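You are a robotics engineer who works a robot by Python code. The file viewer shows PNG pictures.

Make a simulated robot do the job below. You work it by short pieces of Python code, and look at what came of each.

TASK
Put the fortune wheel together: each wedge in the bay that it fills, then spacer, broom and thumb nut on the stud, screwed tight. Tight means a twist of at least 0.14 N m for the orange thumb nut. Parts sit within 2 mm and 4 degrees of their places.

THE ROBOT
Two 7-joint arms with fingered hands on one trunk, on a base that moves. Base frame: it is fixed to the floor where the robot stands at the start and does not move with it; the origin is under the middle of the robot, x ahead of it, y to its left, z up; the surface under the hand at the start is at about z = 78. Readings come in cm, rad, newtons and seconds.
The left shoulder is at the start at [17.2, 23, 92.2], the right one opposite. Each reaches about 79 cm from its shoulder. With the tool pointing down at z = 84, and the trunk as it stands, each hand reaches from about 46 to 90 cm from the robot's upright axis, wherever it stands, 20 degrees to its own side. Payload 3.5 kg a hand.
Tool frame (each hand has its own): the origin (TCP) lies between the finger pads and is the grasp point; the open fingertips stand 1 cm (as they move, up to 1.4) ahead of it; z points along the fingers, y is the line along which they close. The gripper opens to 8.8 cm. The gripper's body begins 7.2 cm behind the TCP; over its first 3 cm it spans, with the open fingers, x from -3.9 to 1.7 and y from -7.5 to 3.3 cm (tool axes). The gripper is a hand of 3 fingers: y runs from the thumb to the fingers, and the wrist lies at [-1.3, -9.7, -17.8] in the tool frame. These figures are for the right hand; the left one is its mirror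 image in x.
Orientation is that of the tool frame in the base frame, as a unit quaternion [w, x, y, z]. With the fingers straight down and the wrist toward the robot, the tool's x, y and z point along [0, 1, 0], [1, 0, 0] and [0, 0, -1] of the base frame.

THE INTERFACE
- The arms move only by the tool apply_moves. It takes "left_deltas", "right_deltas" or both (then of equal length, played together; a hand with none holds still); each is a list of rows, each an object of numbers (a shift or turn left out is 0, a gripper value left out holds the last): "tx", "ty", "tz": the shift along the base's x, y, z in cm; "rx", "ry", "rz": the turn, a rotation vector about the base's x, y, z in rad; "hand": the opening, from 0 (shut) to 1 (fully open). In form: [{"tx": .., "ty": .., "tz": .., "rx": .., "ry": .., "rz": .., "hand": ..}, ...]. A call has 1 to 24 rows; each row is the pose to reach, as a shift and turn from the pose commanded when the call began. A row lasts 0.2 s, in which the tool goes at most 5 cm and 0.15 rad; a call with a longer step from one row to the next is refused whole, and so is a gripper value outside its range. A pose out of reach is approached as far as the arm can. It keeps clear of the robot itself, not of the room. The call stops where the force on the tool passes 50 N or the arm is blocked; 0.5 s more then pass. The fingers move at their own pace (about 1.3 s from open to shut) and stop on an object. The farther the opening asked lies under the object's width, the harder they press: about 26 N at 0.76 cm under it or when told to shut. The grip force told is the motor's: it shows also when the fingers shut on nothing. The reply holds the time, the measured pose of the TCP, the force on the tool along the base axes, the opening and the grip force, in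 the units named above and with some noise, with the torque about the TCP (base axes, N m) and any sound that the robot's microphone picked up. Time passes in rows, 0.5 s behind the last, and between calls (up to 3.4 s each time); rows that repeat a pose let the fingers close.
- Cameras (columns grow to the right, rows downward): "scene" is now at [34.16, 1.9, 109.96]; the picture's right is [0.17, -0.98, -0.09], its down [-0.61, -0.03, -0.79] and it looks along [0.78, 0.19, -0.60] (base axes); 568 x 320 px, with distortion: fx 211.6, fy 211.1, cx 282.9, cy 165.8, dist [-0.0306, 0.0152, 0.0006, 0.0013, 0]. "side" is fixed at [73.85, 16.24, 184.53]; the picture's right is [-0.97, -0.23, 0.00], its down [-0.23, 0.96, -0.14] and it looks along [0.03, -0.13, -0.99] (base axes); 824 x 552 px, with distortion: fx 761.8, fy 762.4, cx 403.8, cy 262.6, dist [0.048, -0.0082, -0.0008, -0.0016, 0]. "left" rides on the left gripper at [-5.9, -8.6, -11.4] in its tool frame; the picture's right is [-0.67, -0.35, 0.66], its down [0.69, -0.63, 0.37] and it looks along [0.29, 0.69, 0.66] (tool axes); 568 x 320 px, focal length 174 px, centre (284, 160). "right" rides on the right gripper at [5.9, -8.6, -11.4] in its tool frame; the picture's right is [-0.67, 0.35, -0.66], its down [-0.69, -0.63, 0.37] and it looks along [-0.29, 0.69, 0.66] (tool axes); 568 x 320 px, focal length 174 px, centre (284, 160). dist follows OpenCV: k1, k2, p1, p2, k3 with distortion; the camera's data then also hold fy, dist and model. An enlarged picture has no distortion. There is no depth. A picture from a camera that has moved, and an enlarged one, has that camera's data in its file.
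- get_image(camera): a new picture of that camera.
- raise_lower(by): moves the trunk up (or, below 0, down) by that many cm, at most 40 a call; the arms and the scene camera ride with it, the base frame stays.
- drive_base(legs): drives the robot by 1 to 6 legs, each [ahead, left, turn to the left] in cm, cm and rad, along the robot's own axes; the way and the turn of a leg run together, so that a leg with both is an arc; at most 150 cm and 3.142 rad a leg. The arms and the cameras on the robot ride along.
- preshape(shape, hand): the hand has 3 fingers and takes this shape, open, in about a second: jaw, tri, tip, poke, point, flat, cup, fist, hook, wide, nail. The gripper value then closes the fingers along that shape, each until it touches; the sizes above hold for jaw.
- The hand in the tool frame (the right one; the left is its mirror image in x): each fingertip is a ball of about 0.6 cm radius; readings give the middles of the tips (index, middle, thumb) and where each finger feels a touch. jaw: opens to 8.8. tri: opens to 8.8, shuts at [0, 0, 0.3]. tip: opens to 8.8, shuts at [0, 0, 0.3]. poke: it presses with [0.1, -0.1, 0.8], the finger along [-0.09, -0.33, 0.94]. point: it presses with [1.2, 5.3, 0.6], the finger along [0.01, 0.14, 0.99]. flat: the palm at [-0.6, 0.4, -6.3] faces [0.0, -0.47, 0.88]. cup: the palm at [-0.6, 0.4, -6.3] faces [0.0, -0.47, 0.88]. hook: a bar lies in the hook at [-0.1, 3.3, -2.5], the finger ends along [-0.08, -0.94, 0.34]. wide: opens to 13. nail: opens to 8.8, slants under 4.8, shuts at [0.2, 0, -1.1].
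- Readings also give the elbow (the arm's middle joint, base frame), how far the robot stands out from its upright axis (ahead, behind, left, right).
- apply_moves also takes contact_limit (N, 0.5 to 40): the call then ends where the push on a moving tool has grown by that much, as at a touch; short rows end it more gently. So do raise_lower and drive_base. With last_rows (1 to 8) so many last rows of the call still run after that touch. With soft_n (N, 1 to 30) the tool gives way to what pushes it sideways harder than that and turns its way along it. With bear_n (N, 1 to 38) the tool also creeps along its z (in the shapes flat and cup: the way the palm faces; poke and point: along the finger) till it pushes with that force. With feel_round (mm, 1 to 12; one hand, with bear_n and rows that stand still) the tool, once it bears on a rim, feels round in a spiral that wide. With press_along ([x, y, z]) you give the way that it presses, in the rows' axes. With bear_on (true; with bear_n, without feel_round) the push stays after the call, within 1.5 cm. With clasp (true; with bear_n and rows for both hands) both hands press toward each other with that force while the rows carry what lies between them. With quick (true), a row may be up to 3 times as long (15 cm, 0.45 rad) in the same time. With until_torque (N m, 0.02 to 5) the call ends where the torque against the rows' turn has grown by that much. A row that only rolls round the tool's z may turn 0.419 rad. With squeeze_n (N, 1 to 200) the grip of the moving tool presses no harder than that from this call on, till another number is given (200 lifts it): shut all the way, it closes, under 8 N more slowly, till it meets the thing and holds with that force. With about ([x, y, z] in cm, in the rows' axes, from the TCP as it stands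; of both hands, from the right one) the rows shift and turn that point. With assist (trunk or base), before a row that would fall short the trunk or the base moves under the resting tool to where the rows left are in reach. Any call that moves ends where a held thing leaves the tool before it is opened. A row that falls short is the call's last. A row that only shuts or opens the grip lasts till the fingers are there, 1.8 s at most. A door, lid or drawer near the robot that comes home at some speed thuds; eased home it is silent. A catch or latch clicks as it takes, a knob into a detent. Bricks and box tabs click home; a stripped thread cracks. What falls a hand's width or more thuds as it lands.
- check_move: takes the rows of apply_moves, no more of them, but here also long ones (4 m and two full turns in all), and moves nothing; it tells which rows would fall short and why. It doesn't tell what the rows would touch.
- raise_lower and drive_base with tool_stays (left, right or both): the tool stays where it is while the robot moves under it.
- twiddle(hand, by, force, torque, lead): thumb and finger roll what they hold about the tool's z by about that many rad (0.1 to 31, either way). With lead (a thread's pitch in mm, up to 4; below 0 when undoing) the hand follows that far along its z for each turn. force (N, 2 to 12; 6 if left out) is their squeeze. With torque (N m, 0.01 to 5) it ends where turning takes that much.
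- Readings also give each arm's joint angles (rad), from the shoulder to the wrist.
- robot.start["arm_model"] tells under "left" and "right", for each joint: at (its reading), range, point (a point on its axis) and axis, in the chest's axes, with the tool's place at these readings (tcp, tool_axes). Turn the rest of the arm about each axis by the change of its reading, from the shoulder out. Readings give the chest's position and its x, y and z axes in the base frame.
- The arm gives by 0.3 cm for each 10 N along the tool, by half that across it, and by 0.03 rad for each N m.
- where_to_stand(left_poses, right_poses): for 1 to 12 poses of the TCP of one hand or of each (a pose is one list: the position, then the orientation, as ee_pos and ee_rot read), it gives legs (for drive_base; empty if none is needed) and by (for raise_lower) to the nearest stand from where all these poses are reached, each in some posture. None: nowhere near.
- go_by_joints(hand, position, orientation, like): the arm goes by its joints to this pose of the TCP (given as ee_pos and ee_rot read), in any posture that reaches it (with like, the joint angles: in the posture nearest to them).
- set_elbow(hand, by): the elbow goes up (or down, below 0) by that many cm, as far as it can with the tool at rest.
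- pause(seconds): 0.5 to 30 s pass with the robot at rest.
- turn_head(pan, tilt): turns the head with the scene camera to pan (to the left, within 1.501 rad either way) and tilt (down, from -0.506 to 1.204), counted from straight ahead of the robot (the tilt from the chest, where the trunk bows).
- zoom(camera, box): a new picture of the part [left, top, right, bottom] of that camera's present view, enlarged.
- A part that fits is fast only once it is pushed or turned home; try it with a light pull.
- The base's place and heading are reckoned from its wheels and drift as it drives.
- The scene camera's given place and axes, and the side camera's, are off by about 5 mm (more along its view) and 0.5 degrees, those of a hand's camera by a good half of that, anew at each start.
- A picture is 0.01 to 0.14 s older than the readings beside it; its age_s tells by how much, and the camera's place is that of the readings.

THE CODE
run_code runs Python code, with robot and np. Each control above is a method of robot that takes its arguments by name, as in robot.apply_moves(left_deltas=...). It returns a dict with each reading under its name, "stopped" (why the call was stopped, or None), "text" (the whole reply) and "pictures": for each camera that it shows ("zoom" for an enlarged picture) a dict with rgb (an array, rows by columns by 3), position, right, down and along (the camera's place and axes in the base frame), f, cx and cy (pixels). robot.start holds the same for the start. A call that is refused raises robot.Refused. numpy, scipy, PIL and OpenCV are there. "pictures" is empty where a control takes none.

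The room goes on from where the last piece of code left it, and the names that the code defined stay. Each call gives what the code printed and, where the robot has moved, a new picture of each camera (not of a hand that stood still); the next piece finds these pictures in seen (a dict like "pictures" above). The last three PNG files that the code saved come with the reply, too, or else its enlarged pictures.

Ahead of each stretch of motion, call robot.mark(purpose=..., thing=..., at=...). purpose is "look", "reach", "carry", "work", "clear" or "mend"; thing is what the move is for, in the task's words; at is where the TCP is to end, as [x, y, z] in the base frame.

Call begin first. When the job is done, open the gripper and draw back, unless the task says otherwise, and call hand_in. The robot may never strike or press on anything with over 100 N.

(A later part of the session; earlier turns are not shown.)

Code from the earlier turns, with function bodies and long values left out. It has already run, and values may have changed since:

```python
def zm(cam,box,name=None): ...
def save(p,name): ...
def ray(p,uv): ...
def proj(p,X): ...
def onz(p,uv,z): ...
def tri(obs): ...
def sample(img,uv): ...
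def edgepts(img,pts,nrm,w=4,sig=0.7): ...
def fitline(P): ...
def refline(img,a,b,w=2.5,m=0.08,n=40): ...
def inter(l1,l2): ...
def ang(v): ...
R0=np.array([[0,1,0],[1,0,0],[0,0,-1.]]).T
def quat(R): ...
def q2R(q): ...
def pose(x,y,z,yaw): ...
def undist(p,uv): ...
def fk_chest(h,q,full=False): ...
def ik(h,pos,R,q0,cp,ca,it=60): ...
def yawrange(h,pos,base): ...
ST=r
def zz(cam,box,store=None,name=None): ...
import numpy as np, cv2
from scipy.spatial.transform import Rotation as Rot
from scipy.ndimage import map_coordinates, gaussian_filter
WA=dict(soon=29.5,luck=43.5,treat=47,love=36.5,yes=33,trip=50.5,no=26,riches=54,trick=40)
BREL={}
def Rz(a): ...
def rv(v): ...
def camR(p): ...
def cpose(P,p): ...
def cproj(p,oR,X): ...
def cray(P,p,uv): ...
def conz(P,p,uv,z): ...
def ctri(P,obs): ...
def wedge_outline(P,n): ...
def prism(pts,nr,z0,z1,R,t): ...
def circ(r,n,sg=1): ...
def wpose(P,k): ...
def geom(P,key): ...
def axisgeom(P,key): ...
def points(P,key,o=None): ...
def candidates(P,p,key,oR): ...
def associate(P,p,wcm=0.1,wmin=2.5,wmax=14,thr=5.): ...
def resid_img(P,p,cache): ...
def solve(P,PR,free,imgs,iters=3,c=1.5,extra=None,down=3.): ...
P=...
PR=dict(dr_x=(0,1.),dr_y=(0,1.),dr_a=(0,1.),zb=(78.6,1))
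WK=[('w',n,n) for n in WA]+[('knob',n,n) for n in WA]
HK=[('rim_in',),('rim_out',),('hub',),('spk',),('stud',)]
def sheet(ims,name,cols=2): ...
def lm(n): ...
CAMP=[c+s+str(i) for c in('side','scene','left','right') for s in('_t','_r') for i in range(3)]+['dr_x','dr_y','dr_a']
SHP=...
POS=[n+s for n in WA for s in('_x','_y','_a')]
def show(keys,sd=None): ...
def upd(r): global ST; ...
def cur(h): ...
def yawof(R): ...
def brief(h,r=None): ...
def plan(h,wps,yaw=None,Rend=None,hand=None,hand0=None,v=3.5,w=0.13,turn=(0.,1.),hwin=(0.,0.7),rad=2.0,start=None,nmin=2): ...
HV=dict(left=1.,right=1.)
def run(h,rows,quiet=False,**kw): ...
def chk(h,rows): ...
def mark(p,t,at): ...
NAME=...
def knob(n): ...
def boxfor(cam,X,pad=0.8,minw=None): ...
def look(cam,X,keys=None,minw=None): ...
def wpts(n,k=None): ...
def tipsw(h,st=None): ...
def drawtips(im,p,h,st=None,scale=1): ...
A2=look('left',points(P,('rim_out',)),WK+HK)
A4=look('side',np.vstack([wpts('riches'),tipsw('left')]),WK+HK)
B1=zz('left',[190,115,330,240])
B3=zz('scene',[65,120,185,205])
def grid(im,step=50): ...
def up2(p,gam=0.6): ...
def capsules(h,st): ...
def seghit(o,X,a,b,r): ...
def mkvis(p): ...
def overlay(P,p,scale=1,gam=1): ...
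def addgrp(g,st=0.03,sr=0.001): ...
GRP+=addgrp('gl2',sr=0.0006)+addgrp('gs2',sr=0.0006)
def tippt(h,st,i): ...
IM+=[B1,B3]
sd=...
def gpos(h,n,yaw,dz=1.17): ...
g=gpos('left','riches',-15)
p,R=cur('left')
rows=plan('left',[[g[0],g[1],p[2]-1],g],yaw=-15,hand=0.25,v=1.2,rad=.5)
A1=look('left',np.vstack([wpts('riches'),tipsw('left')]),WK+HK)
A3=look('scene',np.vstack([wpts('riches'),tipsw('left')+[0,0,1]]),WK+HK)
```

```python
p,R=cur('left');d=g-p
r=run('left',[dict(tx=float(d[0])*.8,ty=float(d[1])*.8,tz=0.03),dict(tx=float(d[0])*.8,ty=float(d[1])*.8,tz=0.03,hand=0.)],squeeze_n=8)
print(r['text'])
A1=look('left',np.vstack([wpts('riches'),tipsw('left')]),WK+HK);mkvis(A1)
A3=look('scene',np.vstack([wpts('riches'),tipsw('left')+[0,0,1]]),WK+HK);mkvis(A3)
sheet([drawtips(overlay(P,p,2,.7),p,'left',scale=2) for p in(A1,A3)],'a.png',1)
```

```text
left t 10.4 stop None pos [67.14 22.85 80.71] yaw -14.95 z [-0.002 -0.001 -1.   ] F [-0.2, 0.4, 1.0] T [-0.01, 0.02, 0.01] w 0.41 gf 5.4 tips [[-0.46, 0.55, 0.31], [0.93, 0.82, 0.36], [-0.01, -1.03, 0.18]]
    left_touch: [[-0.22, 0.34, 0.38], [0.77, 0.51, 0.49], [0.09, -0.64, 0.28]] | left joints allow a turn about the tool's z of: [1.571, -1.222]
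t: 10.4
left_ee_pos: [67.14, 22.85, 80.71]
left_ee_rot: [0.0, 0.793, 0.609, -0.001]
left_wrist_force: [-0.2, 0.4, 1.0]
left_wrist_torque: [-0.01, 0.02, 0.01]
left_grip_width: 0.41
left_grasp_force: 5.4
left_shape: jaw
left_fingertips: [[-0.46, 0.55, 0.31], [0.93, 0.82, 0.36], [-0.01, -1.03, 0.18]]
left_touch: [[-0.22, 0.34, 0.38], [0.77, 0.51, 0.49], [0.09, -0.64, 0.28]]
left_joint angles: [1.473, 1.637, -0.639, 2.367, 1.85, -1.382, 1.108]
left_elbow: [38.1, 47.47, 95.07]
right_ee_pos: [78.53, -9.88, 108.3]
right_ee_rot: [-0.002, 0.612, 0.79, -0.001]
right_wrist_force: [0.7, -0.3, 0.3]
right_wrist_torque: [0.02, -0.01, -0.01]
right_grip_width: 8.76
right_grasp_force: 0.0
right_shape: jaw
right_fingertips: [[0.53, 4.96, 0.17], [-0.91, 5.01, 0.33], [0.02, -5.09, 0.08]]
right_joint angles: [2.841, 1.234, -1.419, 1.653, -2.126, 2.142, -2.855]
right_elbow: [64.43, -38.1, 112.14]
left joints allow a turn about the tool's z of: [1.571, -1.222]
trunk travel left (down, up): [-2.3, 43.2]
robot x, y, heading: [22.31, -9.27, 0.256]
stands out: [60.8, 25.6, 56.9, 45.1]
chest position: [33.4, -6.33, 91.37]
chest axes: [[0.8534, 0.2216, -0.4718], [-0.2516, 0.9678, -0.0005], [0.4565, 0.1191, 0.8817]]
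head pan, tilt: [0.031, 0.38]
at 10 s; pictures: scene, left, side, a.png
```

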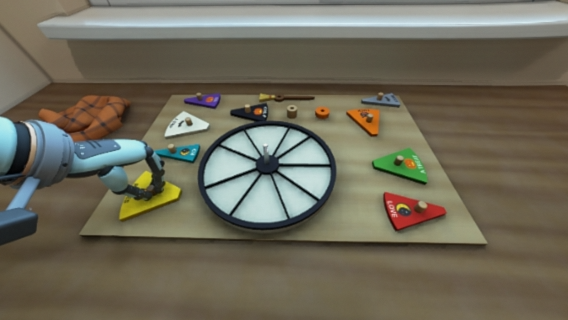

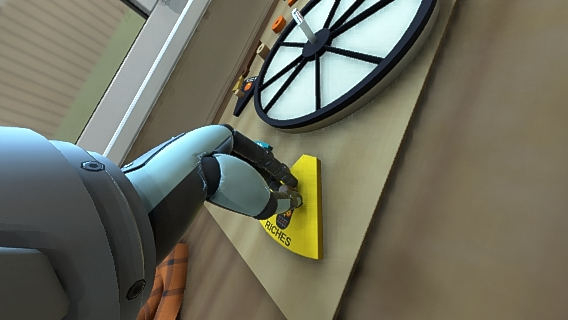

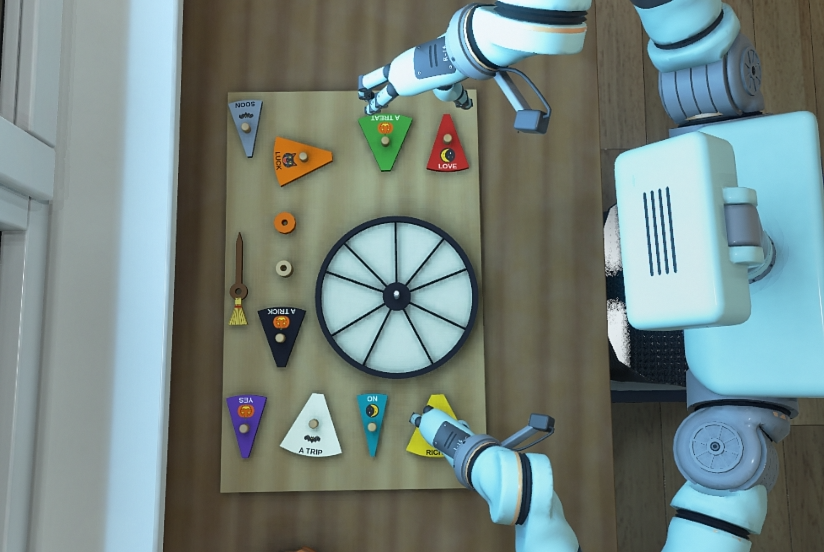

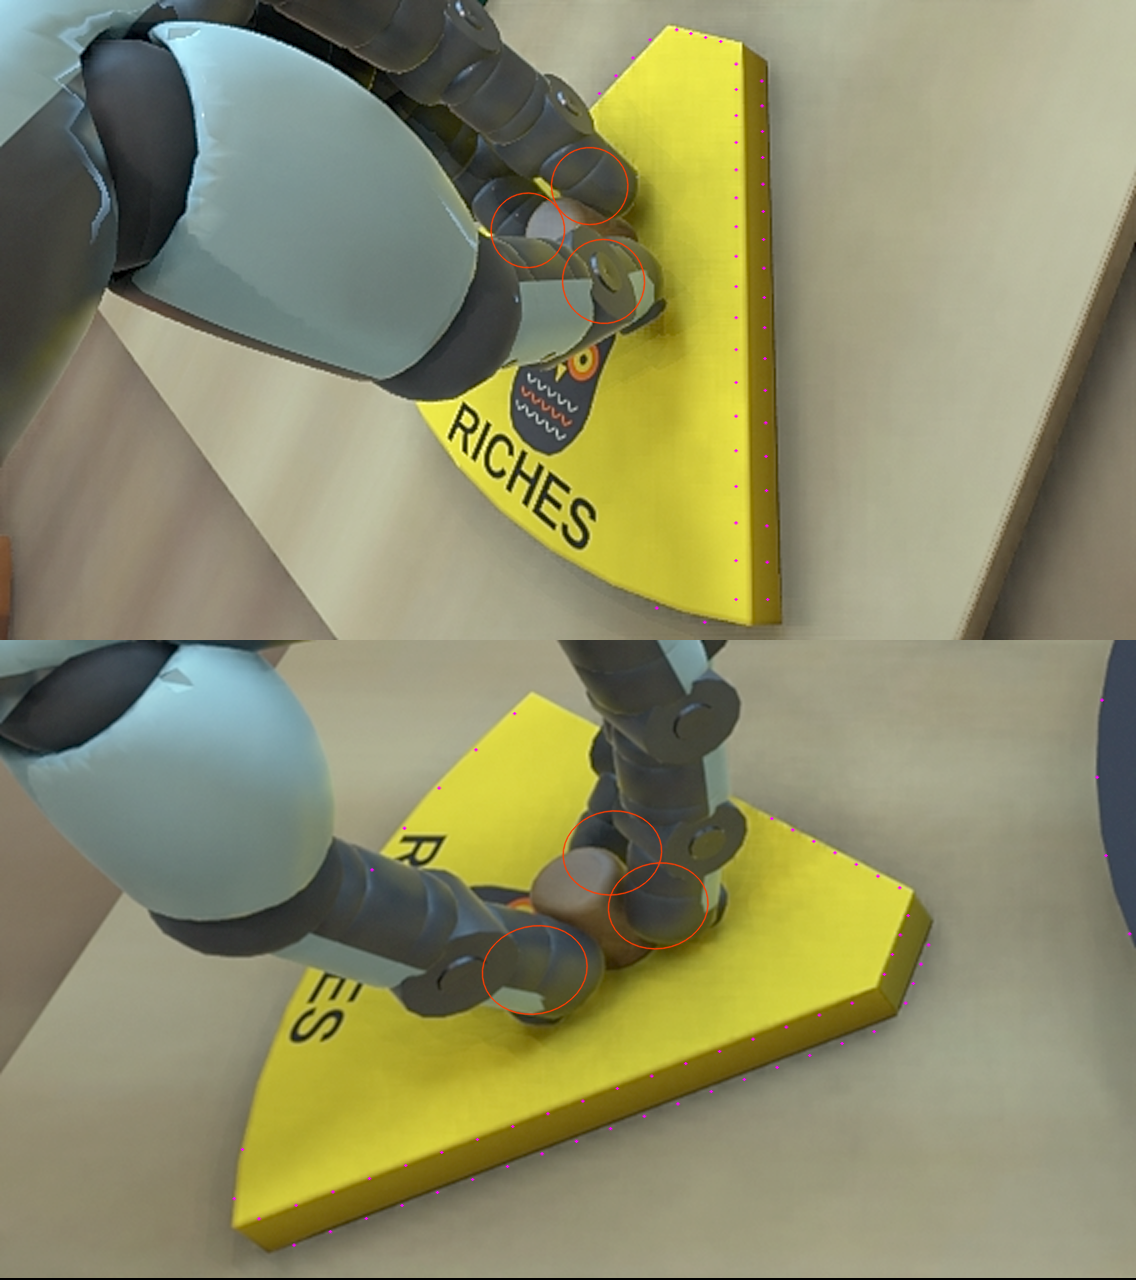

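```python
def baypose(n):
    a=P['ca']+BREL[n];r=P['wrk']-P.get('rshift',0.075)
    return a,np.array([P['cx'],P['cy'],P['zf']+P['wt']])+r*Rz(a)[:,0]
HELD={}
def grab(h,n):
    p,R=cur(h);Rw,t=wpose(P,n)
    HELD[h]=dict(n=n,R=R.T@Rw,t=R.T@(t-p))
def target(h,n,dz):
    a,t=baypose(n);H=HELD[h];R=Rz(a)@H['R'].T
    return t+[0,0,dz]-R@H['t'],R
grab('left','riches');HELD['left']['t'][:2]=[0.31,-0.05]
HOV=1.05
pt,Rt=target('left','riches',HOV);p,R=cur('left');print(pt,yawof(Rt))
mark('carry',NAME['riches'],pt-[0,0,HOV])
rows=plan('left',[p+[0,0,3.3],[pt[0],pt[1],p[2]+3.3],pt],Rend=Rt,v=2.5,rad=1.2,turn=(.15,.85))
r=run('left',rows)
STATE={n:'table' for n in WA};STATE['riches']='hand'
def statickeys():
    K=list(HK)
    for n,s in STATE.items():
        if s=='table':K+=[('w',n,n),('knob',n,n)]
        if s=='bay':K+=[('w',n,n+'@bay'),('knob',n,n+'@bay')]
    return K
def setheld(h,k='H'):
    p,R=cur(h);H=HELD[h];Rw=R@H['R'];t=p+R@H['t'];a=np.degrees(np.arctan2(Rw[1,0],Rw[0,0]));v=Rot.from_matrix(Rw@Rz(a).T).as_rotvec()
    for s,x in zip(('_x','_y','_z','_a','_rx','_ry'),(*t,a,v[0],v[1])): P[k+s]=x
def occl_wedges(P,key,X,o):
    v=np.ones(len(X),bool)
    obs=[(n,n+'@bay') for n,s in STATE.items() if s=='bay']+[(n,'H') for n,s in STATE.items() if s=='hand']
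    for n,k in obs:
        if key[0] in('w','knob') and key[2]==k: continue
        R,t=wpose(P,k);ol=R.T@(o-t);Xl=(X-t)@R;pts,nr=wedge_outline(P,n);dd=np.sum(pts*nr,1)+(0.06 if k=='H' else 0.0)
        for z in(0,-P['wt']/2,-P['wt']):
            s=(z-ol[2])/(Xl[:,2]-ol[2]);Q=ol[:2]+s[:,None]*(Xl[:,:2]-ol[:2])
            v&=~((s<1.001)&(s>0)&((Q@nr.T)<dd).all(1))
    return v
def mkvis2(p):
    mkvis(p);f=p['vis'];p['vis']=lambda P,key,X,o: f(P,key,X,o)&occl_wedges(P,key,X,o)
MC=[0]
def measure(h,n,pic=True):
    setheld(h);K=statickeys()+[('w',n,'H')];X=wpts(n,'H');hub=points(P,('hub',))
    hc=look(h,np.vstack([X,hub]),K);hw=look(h,np.vstack([X,points(P,('rim_out',))]),K)
    sc=look('scene',np.vstack([X,hub]),K);sw=look('scene',points(P,('rim_out',)),K);sd_=look('side',np.vstack([X,hub]),K)
    MC[0]+=1;gh,gs='mh%d'%MC[0],'ms%d'%MC[0];fr=addgrp(gh,.1,.003)+addgrp(gs,.05,.001)
    hc['grp']=hw['grp']=gh;sc['grp']=sw['grp']=gs;ims=[hc,hw,sc,sw,sd_]
    HP=['H'+s for s in('_x','_y','_z','_a','_rx','_ry')]
    for k,s in zip(HP,(.3,.3,.2,3,.04,.04)): PR[k]=(P[k],s)
    for p in ims: mkvis2(p)
    for w in(.3,.2,.12,.08):
        for p in ims: associate(P,p,w)
        sd,r=solve(P,PR,fr+HP,ims,c=2 if w>.15 else 1.2)
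    a,t=baypose(n);Rw,tw=wpose(P,'H');e=Rz(a).T@(tw-t)
    print('wedge-bay: radial %.3f tang %.3f dz %.3f ang %.2f tilt %.2f %.2f deg'%(*e,(P['H_a']-a+180)%360-180,np.degrees(P['H_rx']),np.degrees(P['H_ry'])),'| sd',np.array([sd[k] for k in HP]),'med',np.median(np.abs(r)).round(2),len(r))
    print('   hand cam off',np.array([P[gh+'_t%d'%i] for i in range(3)]),np.array([P[gh+'_r%d'%i] for i in range(3)]),'scene off',np.array([P[gs+'_t%d'%i] for i in range(3)]))
    p,R=cur(h);HELD[h].update(R=R.T@Rw,t=R.T@(tw-p));print('   in hand',HELD[h]['t'])
    if pic: sheet([overlay(P,hc),overlay(P,sc),overlay(P,hw),cv2.resize(overlay(P,sd_),(568,380),interpolation=cv2.INTER_AREA)],'a.png')
    return ims
M=measure('left','riches')
```

```text
[75.433 13.251 82.98 ] -14.686652577064303
left t 11.9 stop stopped in row 6 (left hand): the held thing left the tool; the commanded pose is now the measured one pos [69.59 19.89 83.94] yaw -14.95 z [-0.007 -0.    -1.   ] F [0.2, -0.4, -0.2] T [0.02, -0.01, 0.01] w 0.0 gf 6.3 tips [[-0.66, 0.36, 0.36], [0.85, 0.3, 0.29], [0.01, -0.57, 0.21]]
    left joints allow a turn about the tool's z of: [1.396, -1.571] | stopped in row 6 (left hand): the held thing left the tool; the commanded pose is now the measured one
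wedge-bay: radial 8.067 tang 3.634 dz 1.753 ang -2.23 tilt 1.23 -0.18 deg | sd [0.041 0.039 0.058 0.846 0.011 0.018] med 0.39 1709
   hand cam off [ 0.088  0.118 -0.138] [0.002 0.001 0.001] scene off [-0.002  0.003  0.015]
   in hand [0.606 0.158 1.516]
at 12 s; pictures: scene, left, side, a.png
```

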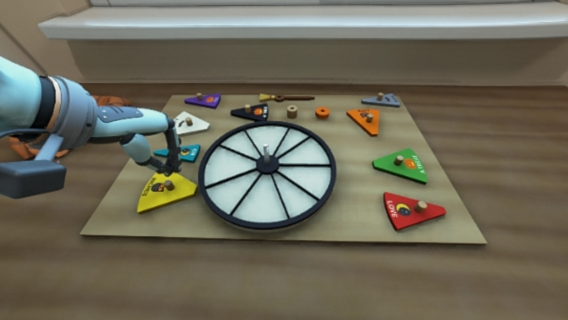

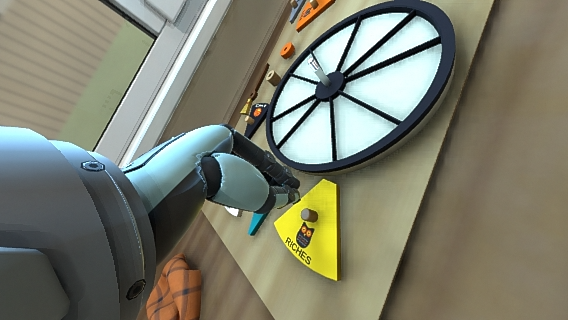

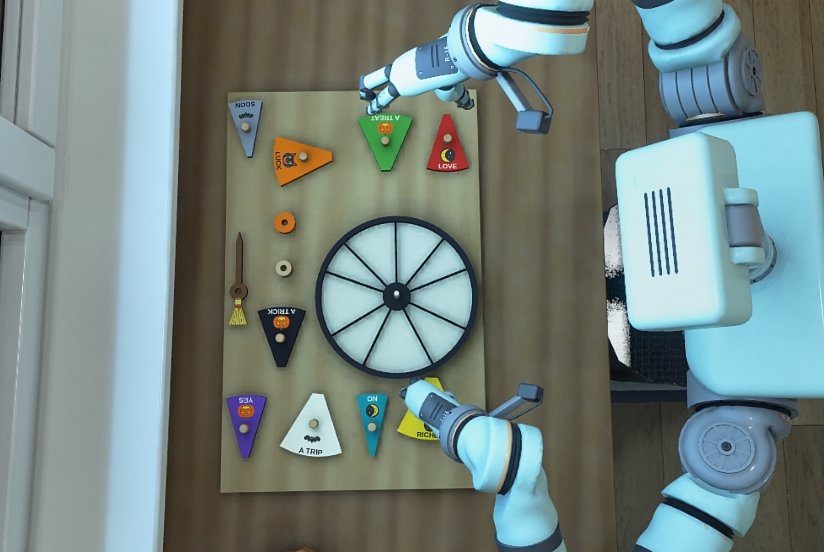

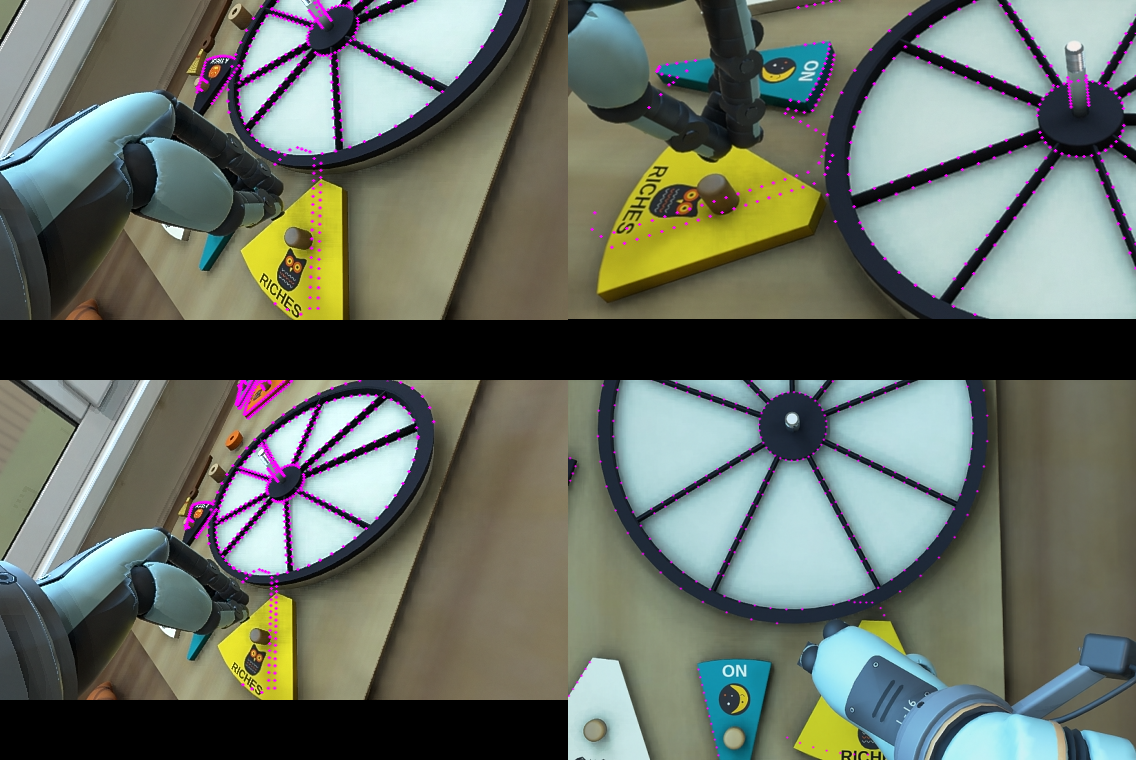

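```python
STATE['riches']='table'
hc,hw,sc,sw,sd_=M
X,e=ctri(P,[(hc,(295,233)),(sc,(712-568,184))]);print(X,e)
P['riches_x'],P['riches_y']=X[:2]
for p in M: p['keys']=statickeys();mkvis2(p)
fr=['riches_x','riches_y','riches_a']+[g+s+str(i) for g in('mh1','ms1') for s in('_t','_r') for i in range(3)]
for w in(.3,.2,.12,.08):
    for p in M: associate(P,p,w)
    sd,r=solve(P,PR,fr,M,c=1.5)
show(fr,sd)
sheet([overlay(P,hc),overlay(P,sc)],'a.png')
mark('mend',NAME['riches'],knob('riches')+[0,0,1.2])
r=upd(robot.preshape(shape='tip',hand='left'));HV['left']=1;brief('left')
```

```text
[68.675 20.875 81.233] [0.066 0.066]
riches_x=68.822(0.013) riches_y=21.216(0.014) riches_a=106.054(0.307) mh1_t0=0.106(0.017) mh1_t1=0.130(0.025) mh1_t2=-0.138(0.025) mh1_r0=0.001(0.001) mh1_r1=0.001(0.001) mh1_r2=-0.000(0.001) ms1_t0=-0.004(0.018) ms1_t1=0.000(0.019) ms1_t2=0.018(0.023) ms1_r0=-0.000(0.001) ms1_r1=-0.000(0.001) ms1_r2=0.000(0.000)
left t 12.8 stop None pos [69.79 19.75 83.92] yaw -14.95 z [-0.007 -0.    -1.   ] F [-0.9, 0.6, -0.1] T [0.0, -0.01, 0.01] w 7.86 gf 0.0 tips [[-0.07, 4.23, 0.39], [0.71, -0.32, -3.79], [-0.01, -4.8, 0.11]]
at 13 s; pictures: scene, left, side, a.png
```

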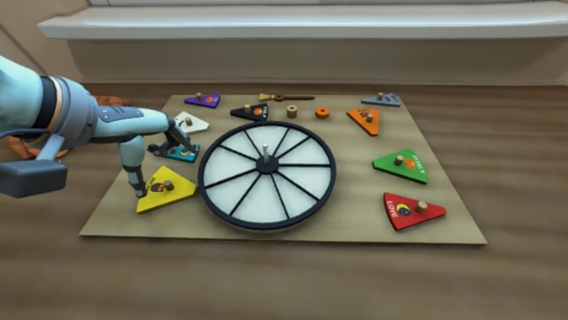

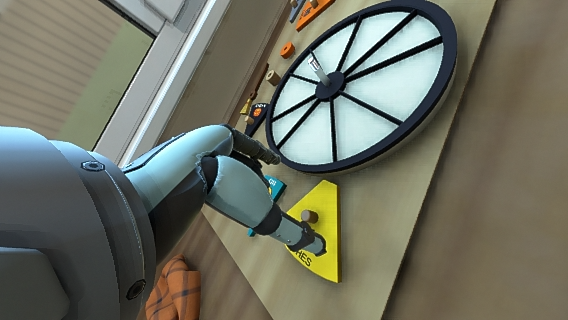

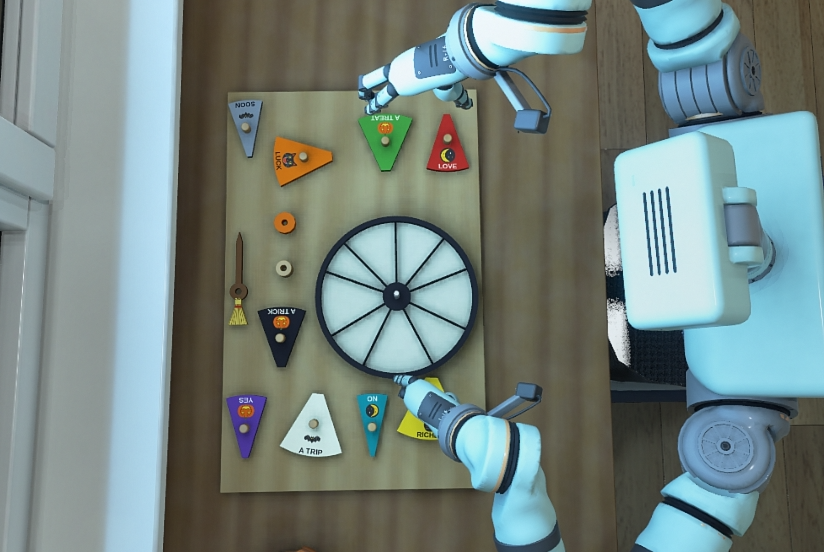

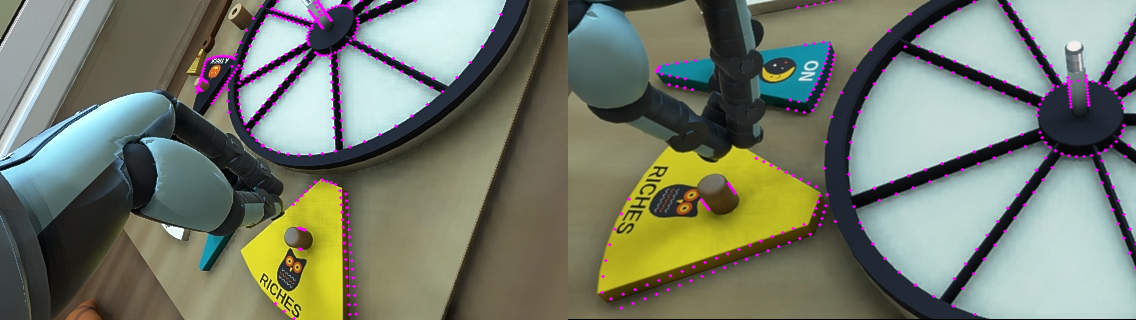

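```python
def gradimg(p,sig):
    k='_gm%.1f'%sig
    if k not in p:
        g=gaussian_filter(np.sqrt(p['rgb'].astype(np.float32)),(sig,sig,0));gy,gx=np.gradient(g,axis=(0,1));p[k]=(gx,gy)
    return p[k]
def coarse(ims,keys,grid):
    import itertools
    names=list(grid);base={k:P[k] for k in names};prep=[]
    for p in ims:
        oR=cpose(P,p);H,W=p['rgb'].shape[:2]
        for key in keys:
            X,tan,vis,sep=candidates(P,p,key,oR);u=cproj(p,oR,X)
            if 'vis' in p: vis=vis&p['vis'](P,key,X,oR[0])
            vis&=(u[:,0]>8)&(u[:,0]<W-8)&(u[:,1]>8)&(u[:,1]<H-8)
            if vis.sum()<2: continue
            d=cproj(p,oR,X+.01*tan)-u;d/=np.linalg.norm(d,axis=1)[:,None];nn=(d[:,::-1]*[-1,1])[vis]
            Js=[]
            for k in names:
                Q=dict(P);Q[k]+=1e-3;Js.append((cproj(p,oR,points(Q,key,oR[0]))-u)[vis]/1e-3)
            sig=float(np.clip(round(0.04*p['f']/np.linalg.norm(X[0]-oR[0]),1),1,3));prep.append((gradimg(p,sig),u[vis],nn,np.array(Js),sig,H,W))
    G=np.array(list(itertools.product(*[grid[k] for k in names])));S=np.zeros(len(G))
    for (gx,gy),u,nn,J,sig,H,W in prep:
        uu=u[None]+np.einsum('gk,knd->gnd',G,J);ix=np.clip(uu[...,0].round().astype(int),0,W-1);iy=np.clip(uu[...,1].round().astype(int),0,H-1)
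        g=np.linalg.norm(gx[iy,ix]*nn[None,:,0,None]+gy[iy,ix]*nn[None,:,1,None],axis=2)*sig
        S+=np.minimum(g,.8).sum(1)
    b=G[S.argmax()]
    for k,x in zip(names,b): P[k]=base[k]+x
    return b
def locate(h,n,cams=None,rng=.3,pic=True,k=None,zfree=False):
    k=k or n;K=statickeys();X=wpts(n,k)
    ims=[look(h,np.vstack([X,tipsw(h)[[0,2]]]),K),look(h,np.vstack([X,points(P,('rim_out',))]),K),look('scene',X,K),look('side',X,K),look('scene',np.vstack([X,points(P,('rim_out',))]),K)]
    MC[0]+=1;gh,gs='mh%d'%MC[0],'ms%d'%MC[0];fr=addgrp(gh,.06,.002)+addgrp(gs,.04,.001)
    for p in ims:
        if p['cam']!='side': p['grp']=gh if p['cam']==h else gs
        mkvis2(p)
    if rng>0: print('coarse',coarse(ims,[('w',n,k),('knob',n,k)],{k+'_x':np.arange(-rng,rng+.01,.06),k+'_y':np.arange(-rng,rng+.01,.06),k+'_a':np.arange(-4,4.1,1.)}))
    ps=[k+s for s in('_x','_y','_a')+(('_z','_rx','_ry') if zfree else ())]
    for w in(.15,.1,.08):
        for p in ims: associate(P,p,w)
        sd,r=solve(P,PR,fr+ps,ims,c=1.5)
    show(ps,sd);off=np.array([P[gh+'_t%d'%i] for i in range(3)]);print('   hand cam off',off,np.array([P[gh+'_r%d'%i] for i in range(3)]),'med',np.median(np.abs(r)).round(2))
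    if pic: sheet([drawtips(overlay(P,ims[0]),ims[0],h),drawtips(overlay(P,ims[2]),ims[2],h),overlay(P,ims[1]),cv2.resize(overlay(P,ims[3]),(568,380),interpolation=cv2.INTER_AREA)],'a.png')
    return ims
def capsules(h,st):
    tp=np.array(st[h+'_fingertips']);m=np.array([1,1,1.]) if h=='left' else np.array([-1,1,1.])
    i,md,t=tp[0],tp[1],tp[2];L=[]
    def a(x): return np.array(x,float)*m
    for tip,mc in((i,a([-.7,2.3,-6.4])),(md,a([1.3,2.3,-6.6]))):
        if tip[2]<-2.5: pip=np.array([mc[0],3.,-3.2]);dip=np.array([tip[0],1.2,-2.6])
        else: pip=np.array([(tip[0]+mc[0])/2,2.4+.47*tip[1],-2.7]);dip=np.array([tip[0],tip[1]+1.0,-.7])
        L+=[(mc,pip,1.15),(pip,dip,1.0),(dip,tip,.85)]
    mcp=np.array([0,-2.7+.3*t[1],-4.1]);ip=np.array([t[0],t[1]-1.1,-1.5])
    L+=[(a([-.3,-2.3,-7.5]),mcp,1.85),(mcp,ip,1.1),(ip,t+[0,.1,.1],.9)]
    L+=[(a([-.6,1,-6.8]),a([0,-5.5,-11.5]),2.0),(a([1.3,1,-6.8]),a([1.7,-5.5,-11.5]),2.0),(a([1,-6.5,-13.5]),a([1.3,-9.7,-17.8]),4.5)]
    p=np.array(st[h+'_ee_pos']);R=q2R(st[h+'_ee_rot']);W=[(p+R@x,p+R@y,r) for x,y,r in L]
    return W,[(p+R@a([1.3,-9.7,-17.8]),np.array(st[h+'_elbow']),5.5),(p+R@a([-6.3,-9.4,-12.3]),p+R@a([-2,-9,-15]),2.6)]
upd(robot.check_move(left_deltas=[dict(tx=0)]))
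M=locate('left','riches',rng=.6)
```

```text
coarse [ 0.06 -0.   -4.  ]
riches_x=68.906(0.010) riches_y=21.278(0.009) riches_a=101.889(0.123)
   hand cam off [0.059 0.06  0.031] [ 0.001 -0.001 -0.001] med 0.36
at 13 s; pictures: scene, left, side, a.png
```

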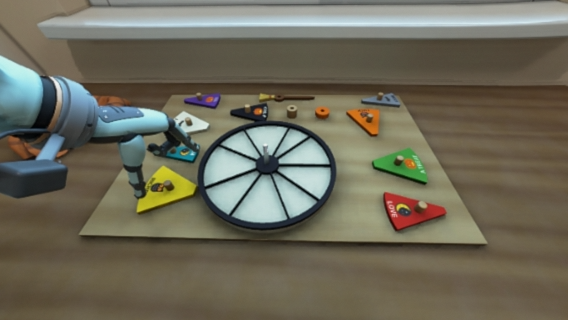

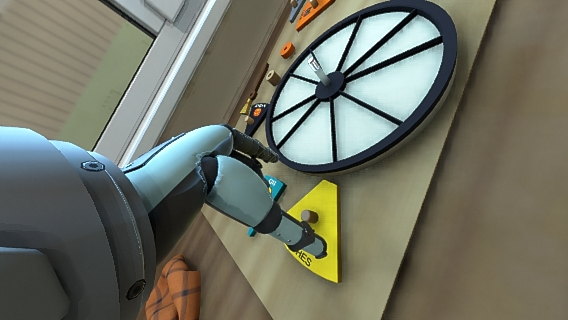

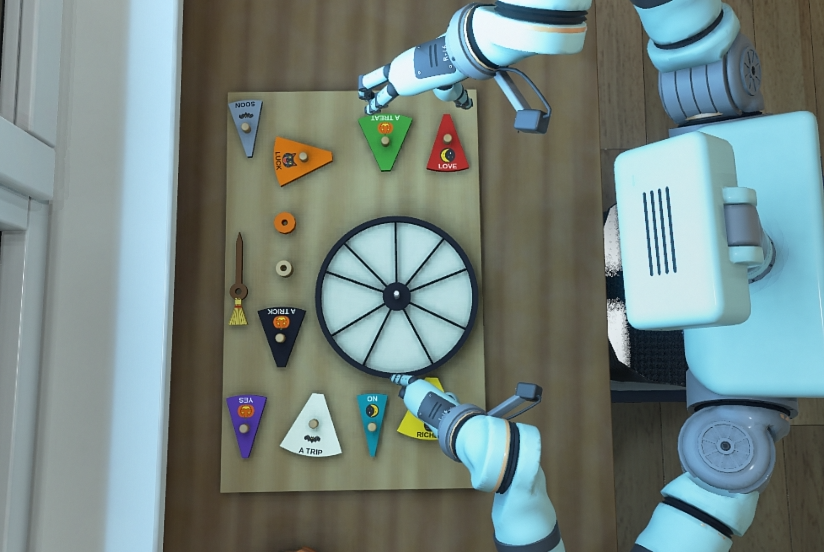

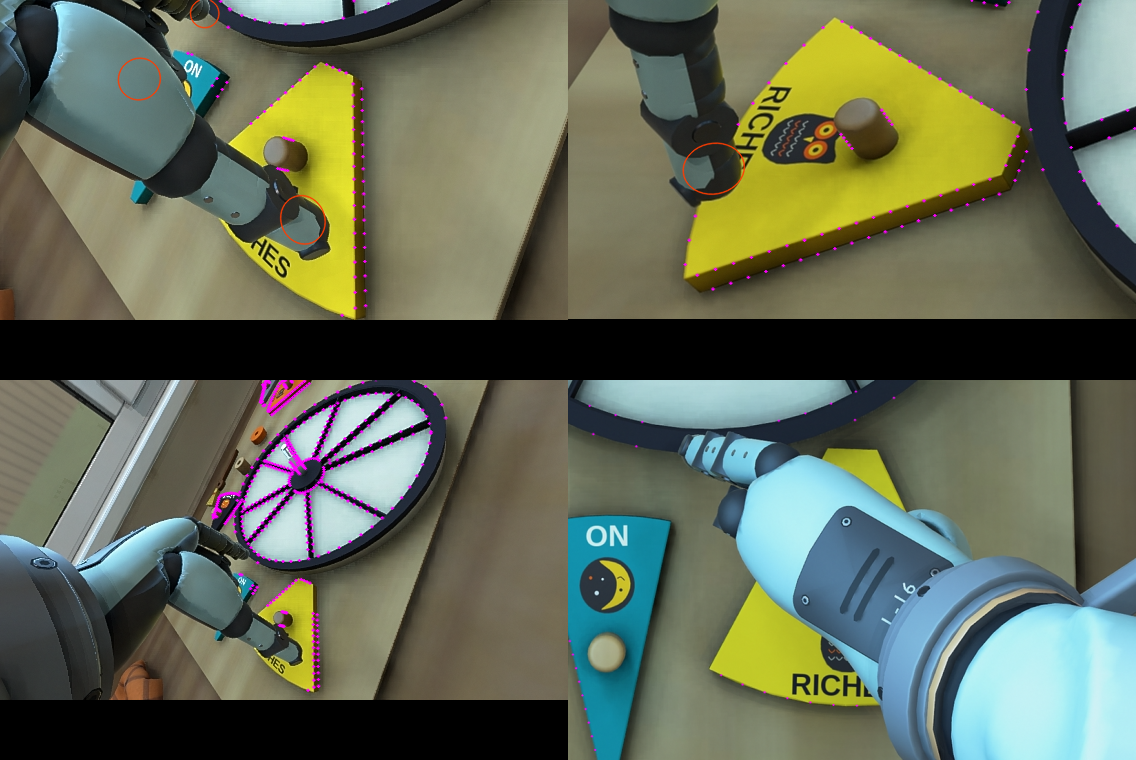

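```python
print(robot.get_image(camera='left').keys())
def gpos(h,n,yaw,dz=1.17): return knob(n)+[0,0,dz]
g=gpos('left','riches',-15,1.2)+[-.05,-.05,0];p,R=cur('left')
rows=plan('left',[[g[0],g[1],p[2]-.8],g],yaw=-15,hand=0.25,v=.8,rad=.5)
r=run('left',rows,contact_limit=3);print(g)
A1=look('left',np.vstack([wpts('riches'),tipsw('left')]),WK+HK);mkvis(A1)
A3=look('scene',np.vstack([wpts('riches'),tipsw('left')+[0,0,1]]),WK+HK);mkvis(A3)
sheet([drawtips(overlay(P,p,2,.7),p,'left',scale=2) for p in(A1,A3)],'a.png',1)
```

```text
dict_keys(['stopped', 'text', 'taken', 'pictures'])
left t 15.6 stop None pos [68.73 21.33 80.58] yaw -14.95 z [ 0.     0.003 -1.   ] F [-0.3, 0.2, 0.0] T [-0.01, 0.01, -0.02] w 2.24 gf 0.0 tips [[0.01, 1.6, 0.35], [0.71, -0.31, -3.93], [-0.03, -1.82, 0.16]]
    left joints allow a turn about the tool's z of: [1.571, -1.222]
[68.856 21.228 80.648]
at 16 s; pictures: scene, left, side, a.png
```

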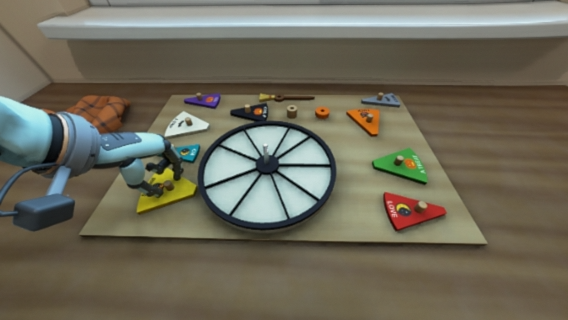

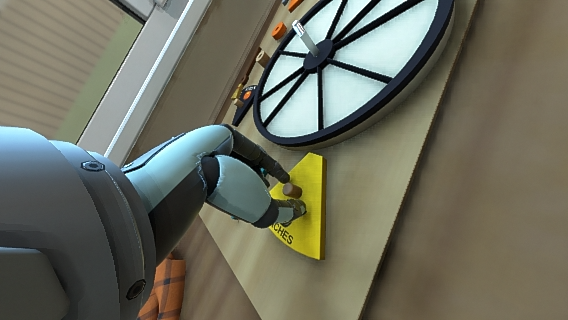

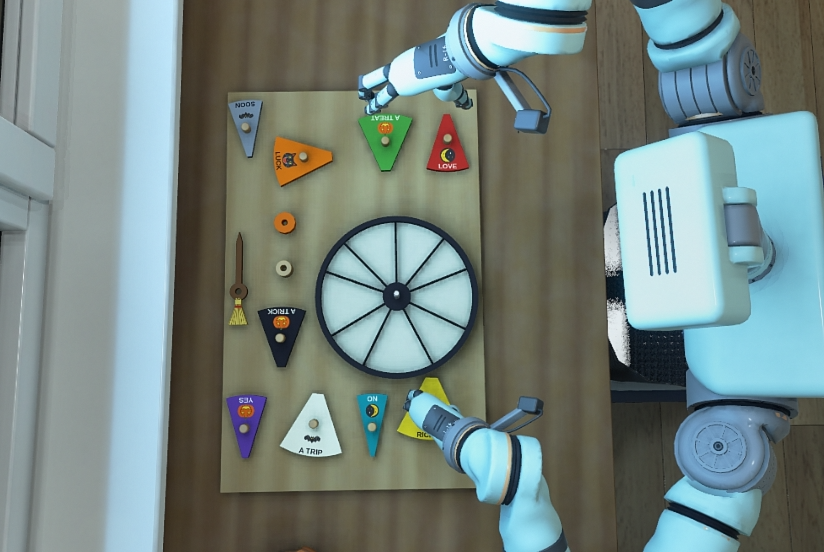

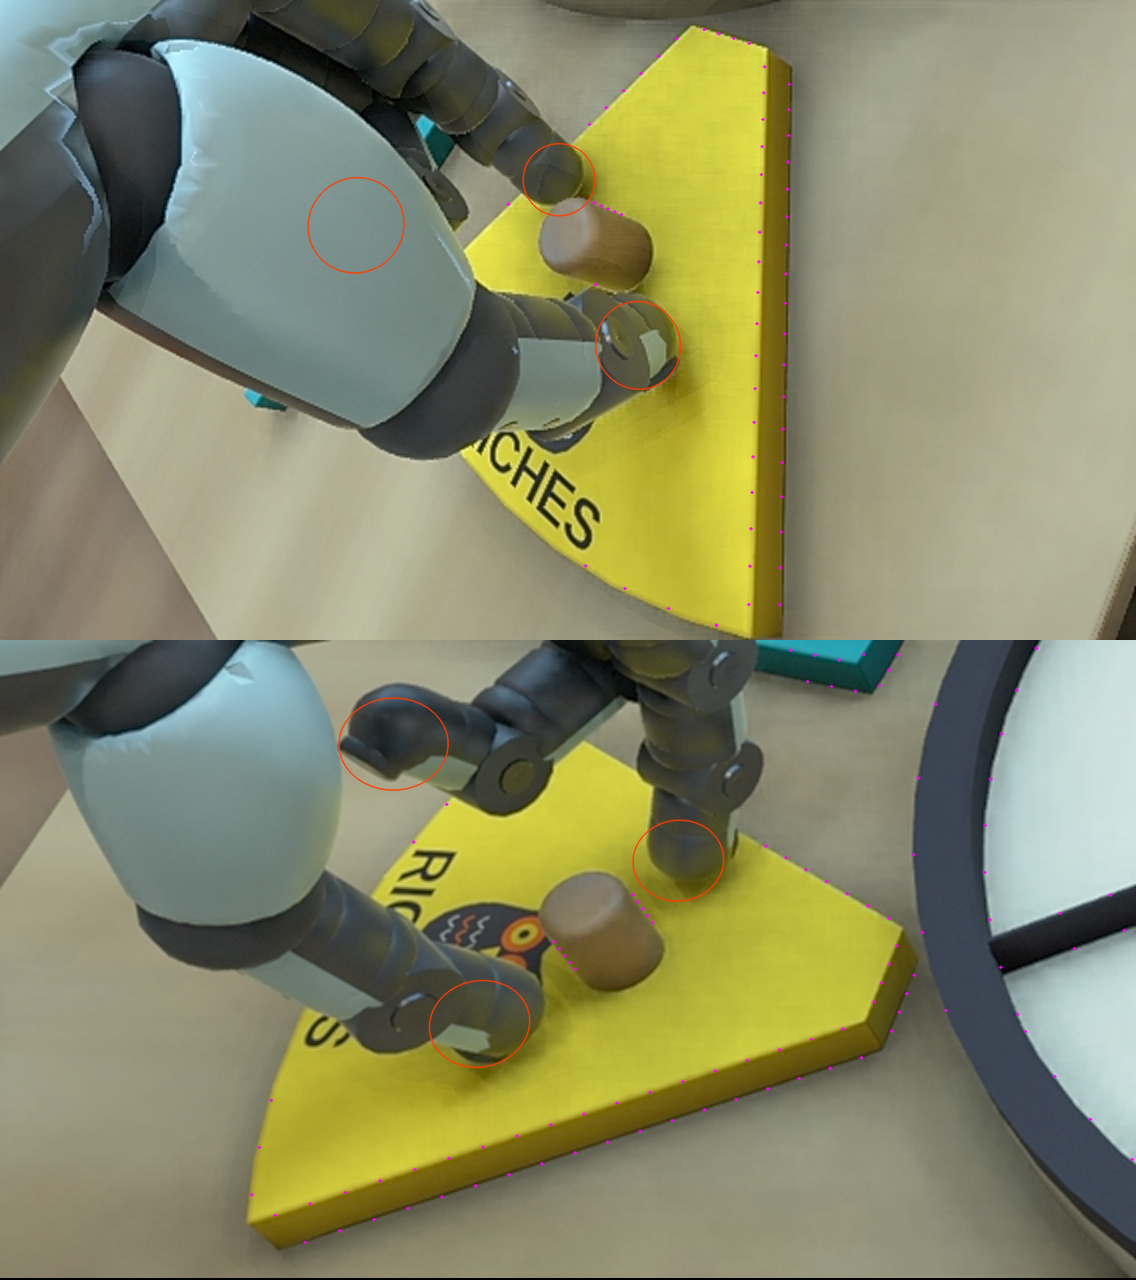

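```python
r=run('left',[dict(tx=.12,ty=-.04,hand=0.25),dict(tx=.12,ty=-.04,hand=0.)],squeeze_n=10)
A1=look('left',np.vstack([wpts('riches'),tipsw('left')[[0,2]]]),WK+HK);mkvis(A1)
A3=look('scene',tipsw('left')[[0,2]],WK+HK);mkvis(A3)
grab('left','riches')
r=run('left',[dict(tz=.4),dict(tz=.8),dict(tz=1.0)])
B1=look('left',np.vstack([wpts('riches'),tipsw('left')[[0,2]]]),WK+HK);mkvis(B1)
B3=look('scene',tipsw('left')[[0,2]],WK+HK);mkvis(B3)
sheet([drawtips(overlay(P,p,1,.7),p,'left',scale=1) for p in(A1,A3,B1,B3)],'a.png',2)
```

```text
left t 17.2 stop None pos [68.95 21.34 80.62] yaw -14.95 z [-0.001  0.002 -1.   ] F [0.5, -0.3, -0.3] T [0.0, 0.01, -0.02] w 0.83 gf 4.6 tips [[-0.08, 0.99, 0.31], [0.74, -0.29, -4.4], [0.09, -0.95, 0.22]]
    left_touch: [[-0.13, 0.47, 0.35], -, [-0.07, -0.65, 0.19]] | left joints allow a turn about the tool's z of: [1.571, -1.222]
left t 18.1 stop None pos [68.96 21.35 81.58] yaw -14.95 z [-0.001  0.002 -1.   ] F [0.1, -0.5, 0.0] T [0.0, 0.0, 0.03] w 0.74 gf 4.5 tips [[-0.08, 0.99, 0.31], [0.69, -0.38, -4.79], [0.0, -1.1, 0.28]]
    left_touch: [[-0.09, 0.48, 0.27], -, [-0.13, -0.71, 0.31]] | left joints allow a turn about the tool's z of: [1.571, -1.222]
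at 18 s; pictures: scene, left, side, a.png
```

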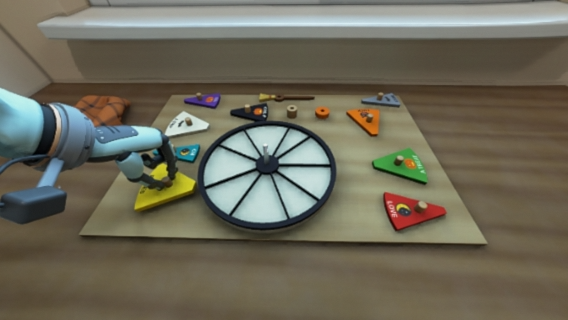

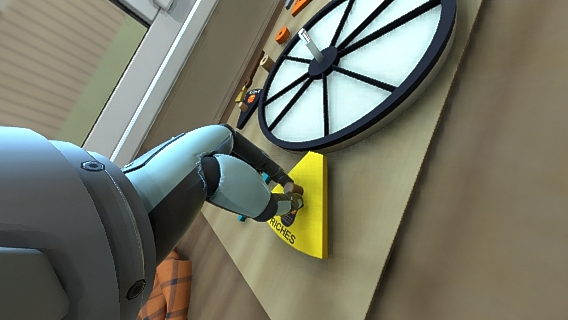

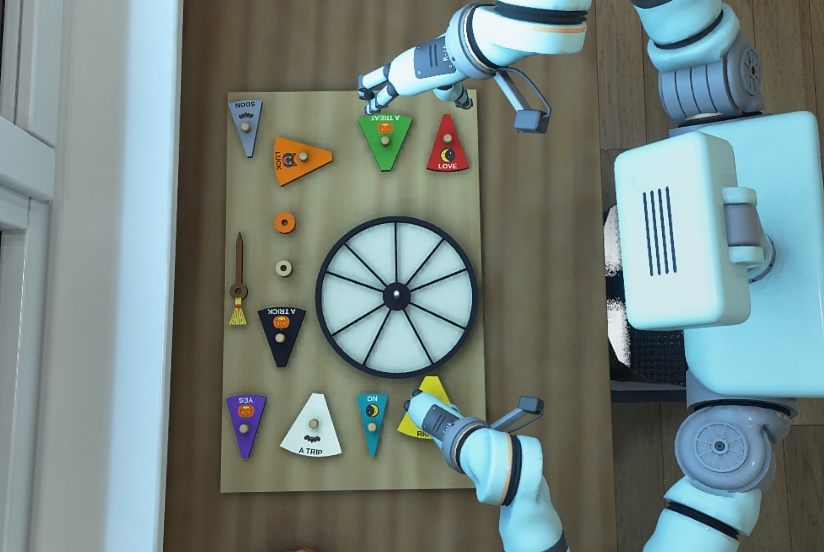

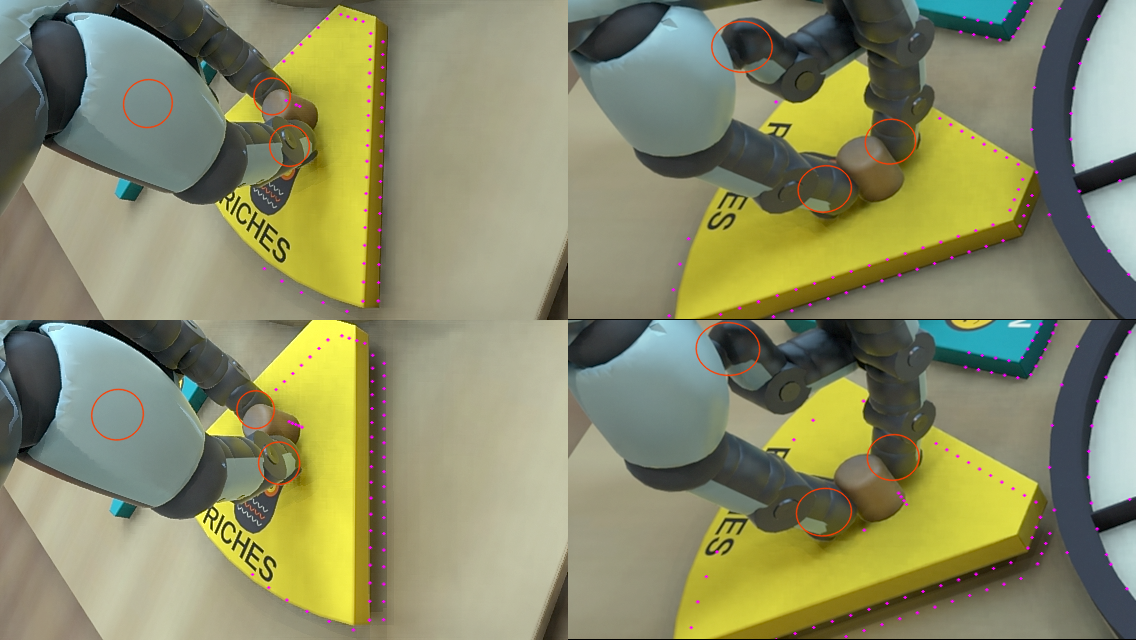

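```python
_cand=candidates
def candidates(P,p,key,oR):
    X,tan,vis,sep=_cand(P,p,key,oR)
    if key[0]=='w':
        n=len(X)//2;thin=sep[:n]<1.6;vis=vis.copy();vis[:n]|=thin;sep=sep.copy();sep[:n][thin]=99
    return X,tan,vis,sep
HP=['H'+s for s in('_x','_y','_z','_a','_rx','_ry')]
def measure(h,n,pic=True,rng=.3,near=True):
    setheld(h);K=statickeys()+[('w',n,'H'),('knob',n,'H')];X=wpts(n,'H');hub=points(P,('hub',)) if near else X;rim=points(P,('rim_out',))
    hc=look(h,X,K);hw=look(h,np.vstack([X,rim]),K)
    sc=look('scene',np.vstack([X,hub]),K);sw=look('scene',np.vstack([X,rim]),K);sd_=look('side',np.vstack([X,hub]),K)
    MC[0]+=1;gh,gs='mh%d'%MC[0],'ms%d'%MC[0];fr=addgrp(gh,.08,.002)+addgrp(gs,.05,.001)
    hc['grp']=hw['grp']=gh;sc['grp']=sw['grp']=gs;ims=[hc,hw,sc,sw,sd_]
    for k,s in zip(HP,(.3,.3,.2,3,.1,.1)): PR[k]=(P[k],s)
    for p in ims: mkvis2(p)
    if rng>0:
        HKs=[('w',n,'H')];g=np.arange(-rng,rng+.01,.075)
        b=coarse(ims,HKs,dict(H_x=g,H_y=g,H_a=np.arange(-4.5,4.6,1.5),H_z=np.array([-.1,0,.1]),H_rx=np.array([-.04,0,.04]),H_ry=np.array([-.04,0,.04])))
    for w in(.2,.15,.1,.08):
        for p in ims: associate(P,p,w)
        sd,r=solve(P,PR,fr+HP,ims,c=2 if w>.15 else 1.2)
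    a,t=baypose(n);Rw,tw=wpose(P,'H');e=Rz(a).T@(tw-t);tl=Rz(a).T@np.degrees([P['H_rx'],P['H_ry'],0])
    print('wedge-bay: radial %.3f tang %.3f dz %.3f ang %.2f roll %.2f pitch %.2f deg'%(*e,(P['H_a']-a+180)%360-180,tl[0],tl[1]),'| sd',np.array([sd[k] for k in HP]),'med',np.median(np.abs(r)).round(2),len(r))
    p,R=cur(h);HELD[h].update(R=R.T@Rw,t=R.T@(tw-p))
    print('   hand cam off',np.array([P[gh+'_t%d'%i] for i in range(3)]),np.array([P[gh+'_r%d'%i] for i in range(3)]),'scene off',np.array([P[gs+'_t%d'%i] for i in range(3)]),'in hand',HELD[h]['t'],HELD[h]['R'][:,2],'az %.2f'%ang(HELD[h]['R'][:,0]))
    if pic: sheet([overlay(P,hc),overlay(P,sc),overlay(P,hw),cv2.resize(overlay(P,sd_),(568,380),interpolation=cv2.INTER_AREA)],'a.png')
    return ims
STATE['riches']='hand'
M=measure('left','riches',near=False)
r=upd(robot.pause(seconds=1.0));brief('left')
M=measure('left','riches',near=False,rng=0)
```

```text
wedge-bay: radial 8.952 tang 4.377 dz -0.240 ang -2.48 roll 0.79 pitch 1.61 deg | sd [0.011 0.011 0.018 0.198 0.004 0.005] med 0.4 1189
   hand cam off [-0.039  0.033 -0.048] [ 0.     0.001 -0.001] scene off [ 0.01  -0.008  0.002] in hand [-0.248  0.051  1.152] [ 0.032 -0.004 -0.999] az -27.27
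left t 19.1 stop None pos [68.96 21.35 81.57] yaw -14.95 z [-0.001  0.002 -1.   ] F [-0.1, 0.3, 0.5] T [0.01, -0.02, 0.0] w 0.74 gf 4.9 tips [[-0.08, 0.99, 0.31], [0.69, -0.38, -4.79], [0.0, -1.1, 0.28]]
    left_mean force: [0.06, 0.42, -0.28] | left_touch: [[-0.11, 0.54, 0.28], -, [-0.1, -0.71, 0.31]] | right_mean force: [0.21, -0.05, -0.15]
wedge-bay: radial 8.960 tang 4.379 dz -0.250 ang -2.50 roll 0.80 pitch 1.68 deg | sd [0.011 0.011 0.018 0.209 0.004 0.005] med 0.38 1179
   hand cam off [-0.047  0.034 -0.039] [ 0.     0.001 -0.001] scene off [ 0.005 -0.015  0.015] in hand [-0.242  0.046  1.151] [ 0.034 -0.004 -0.999] az -27.26
at 19 s; pictures: scene, side, a.png
```

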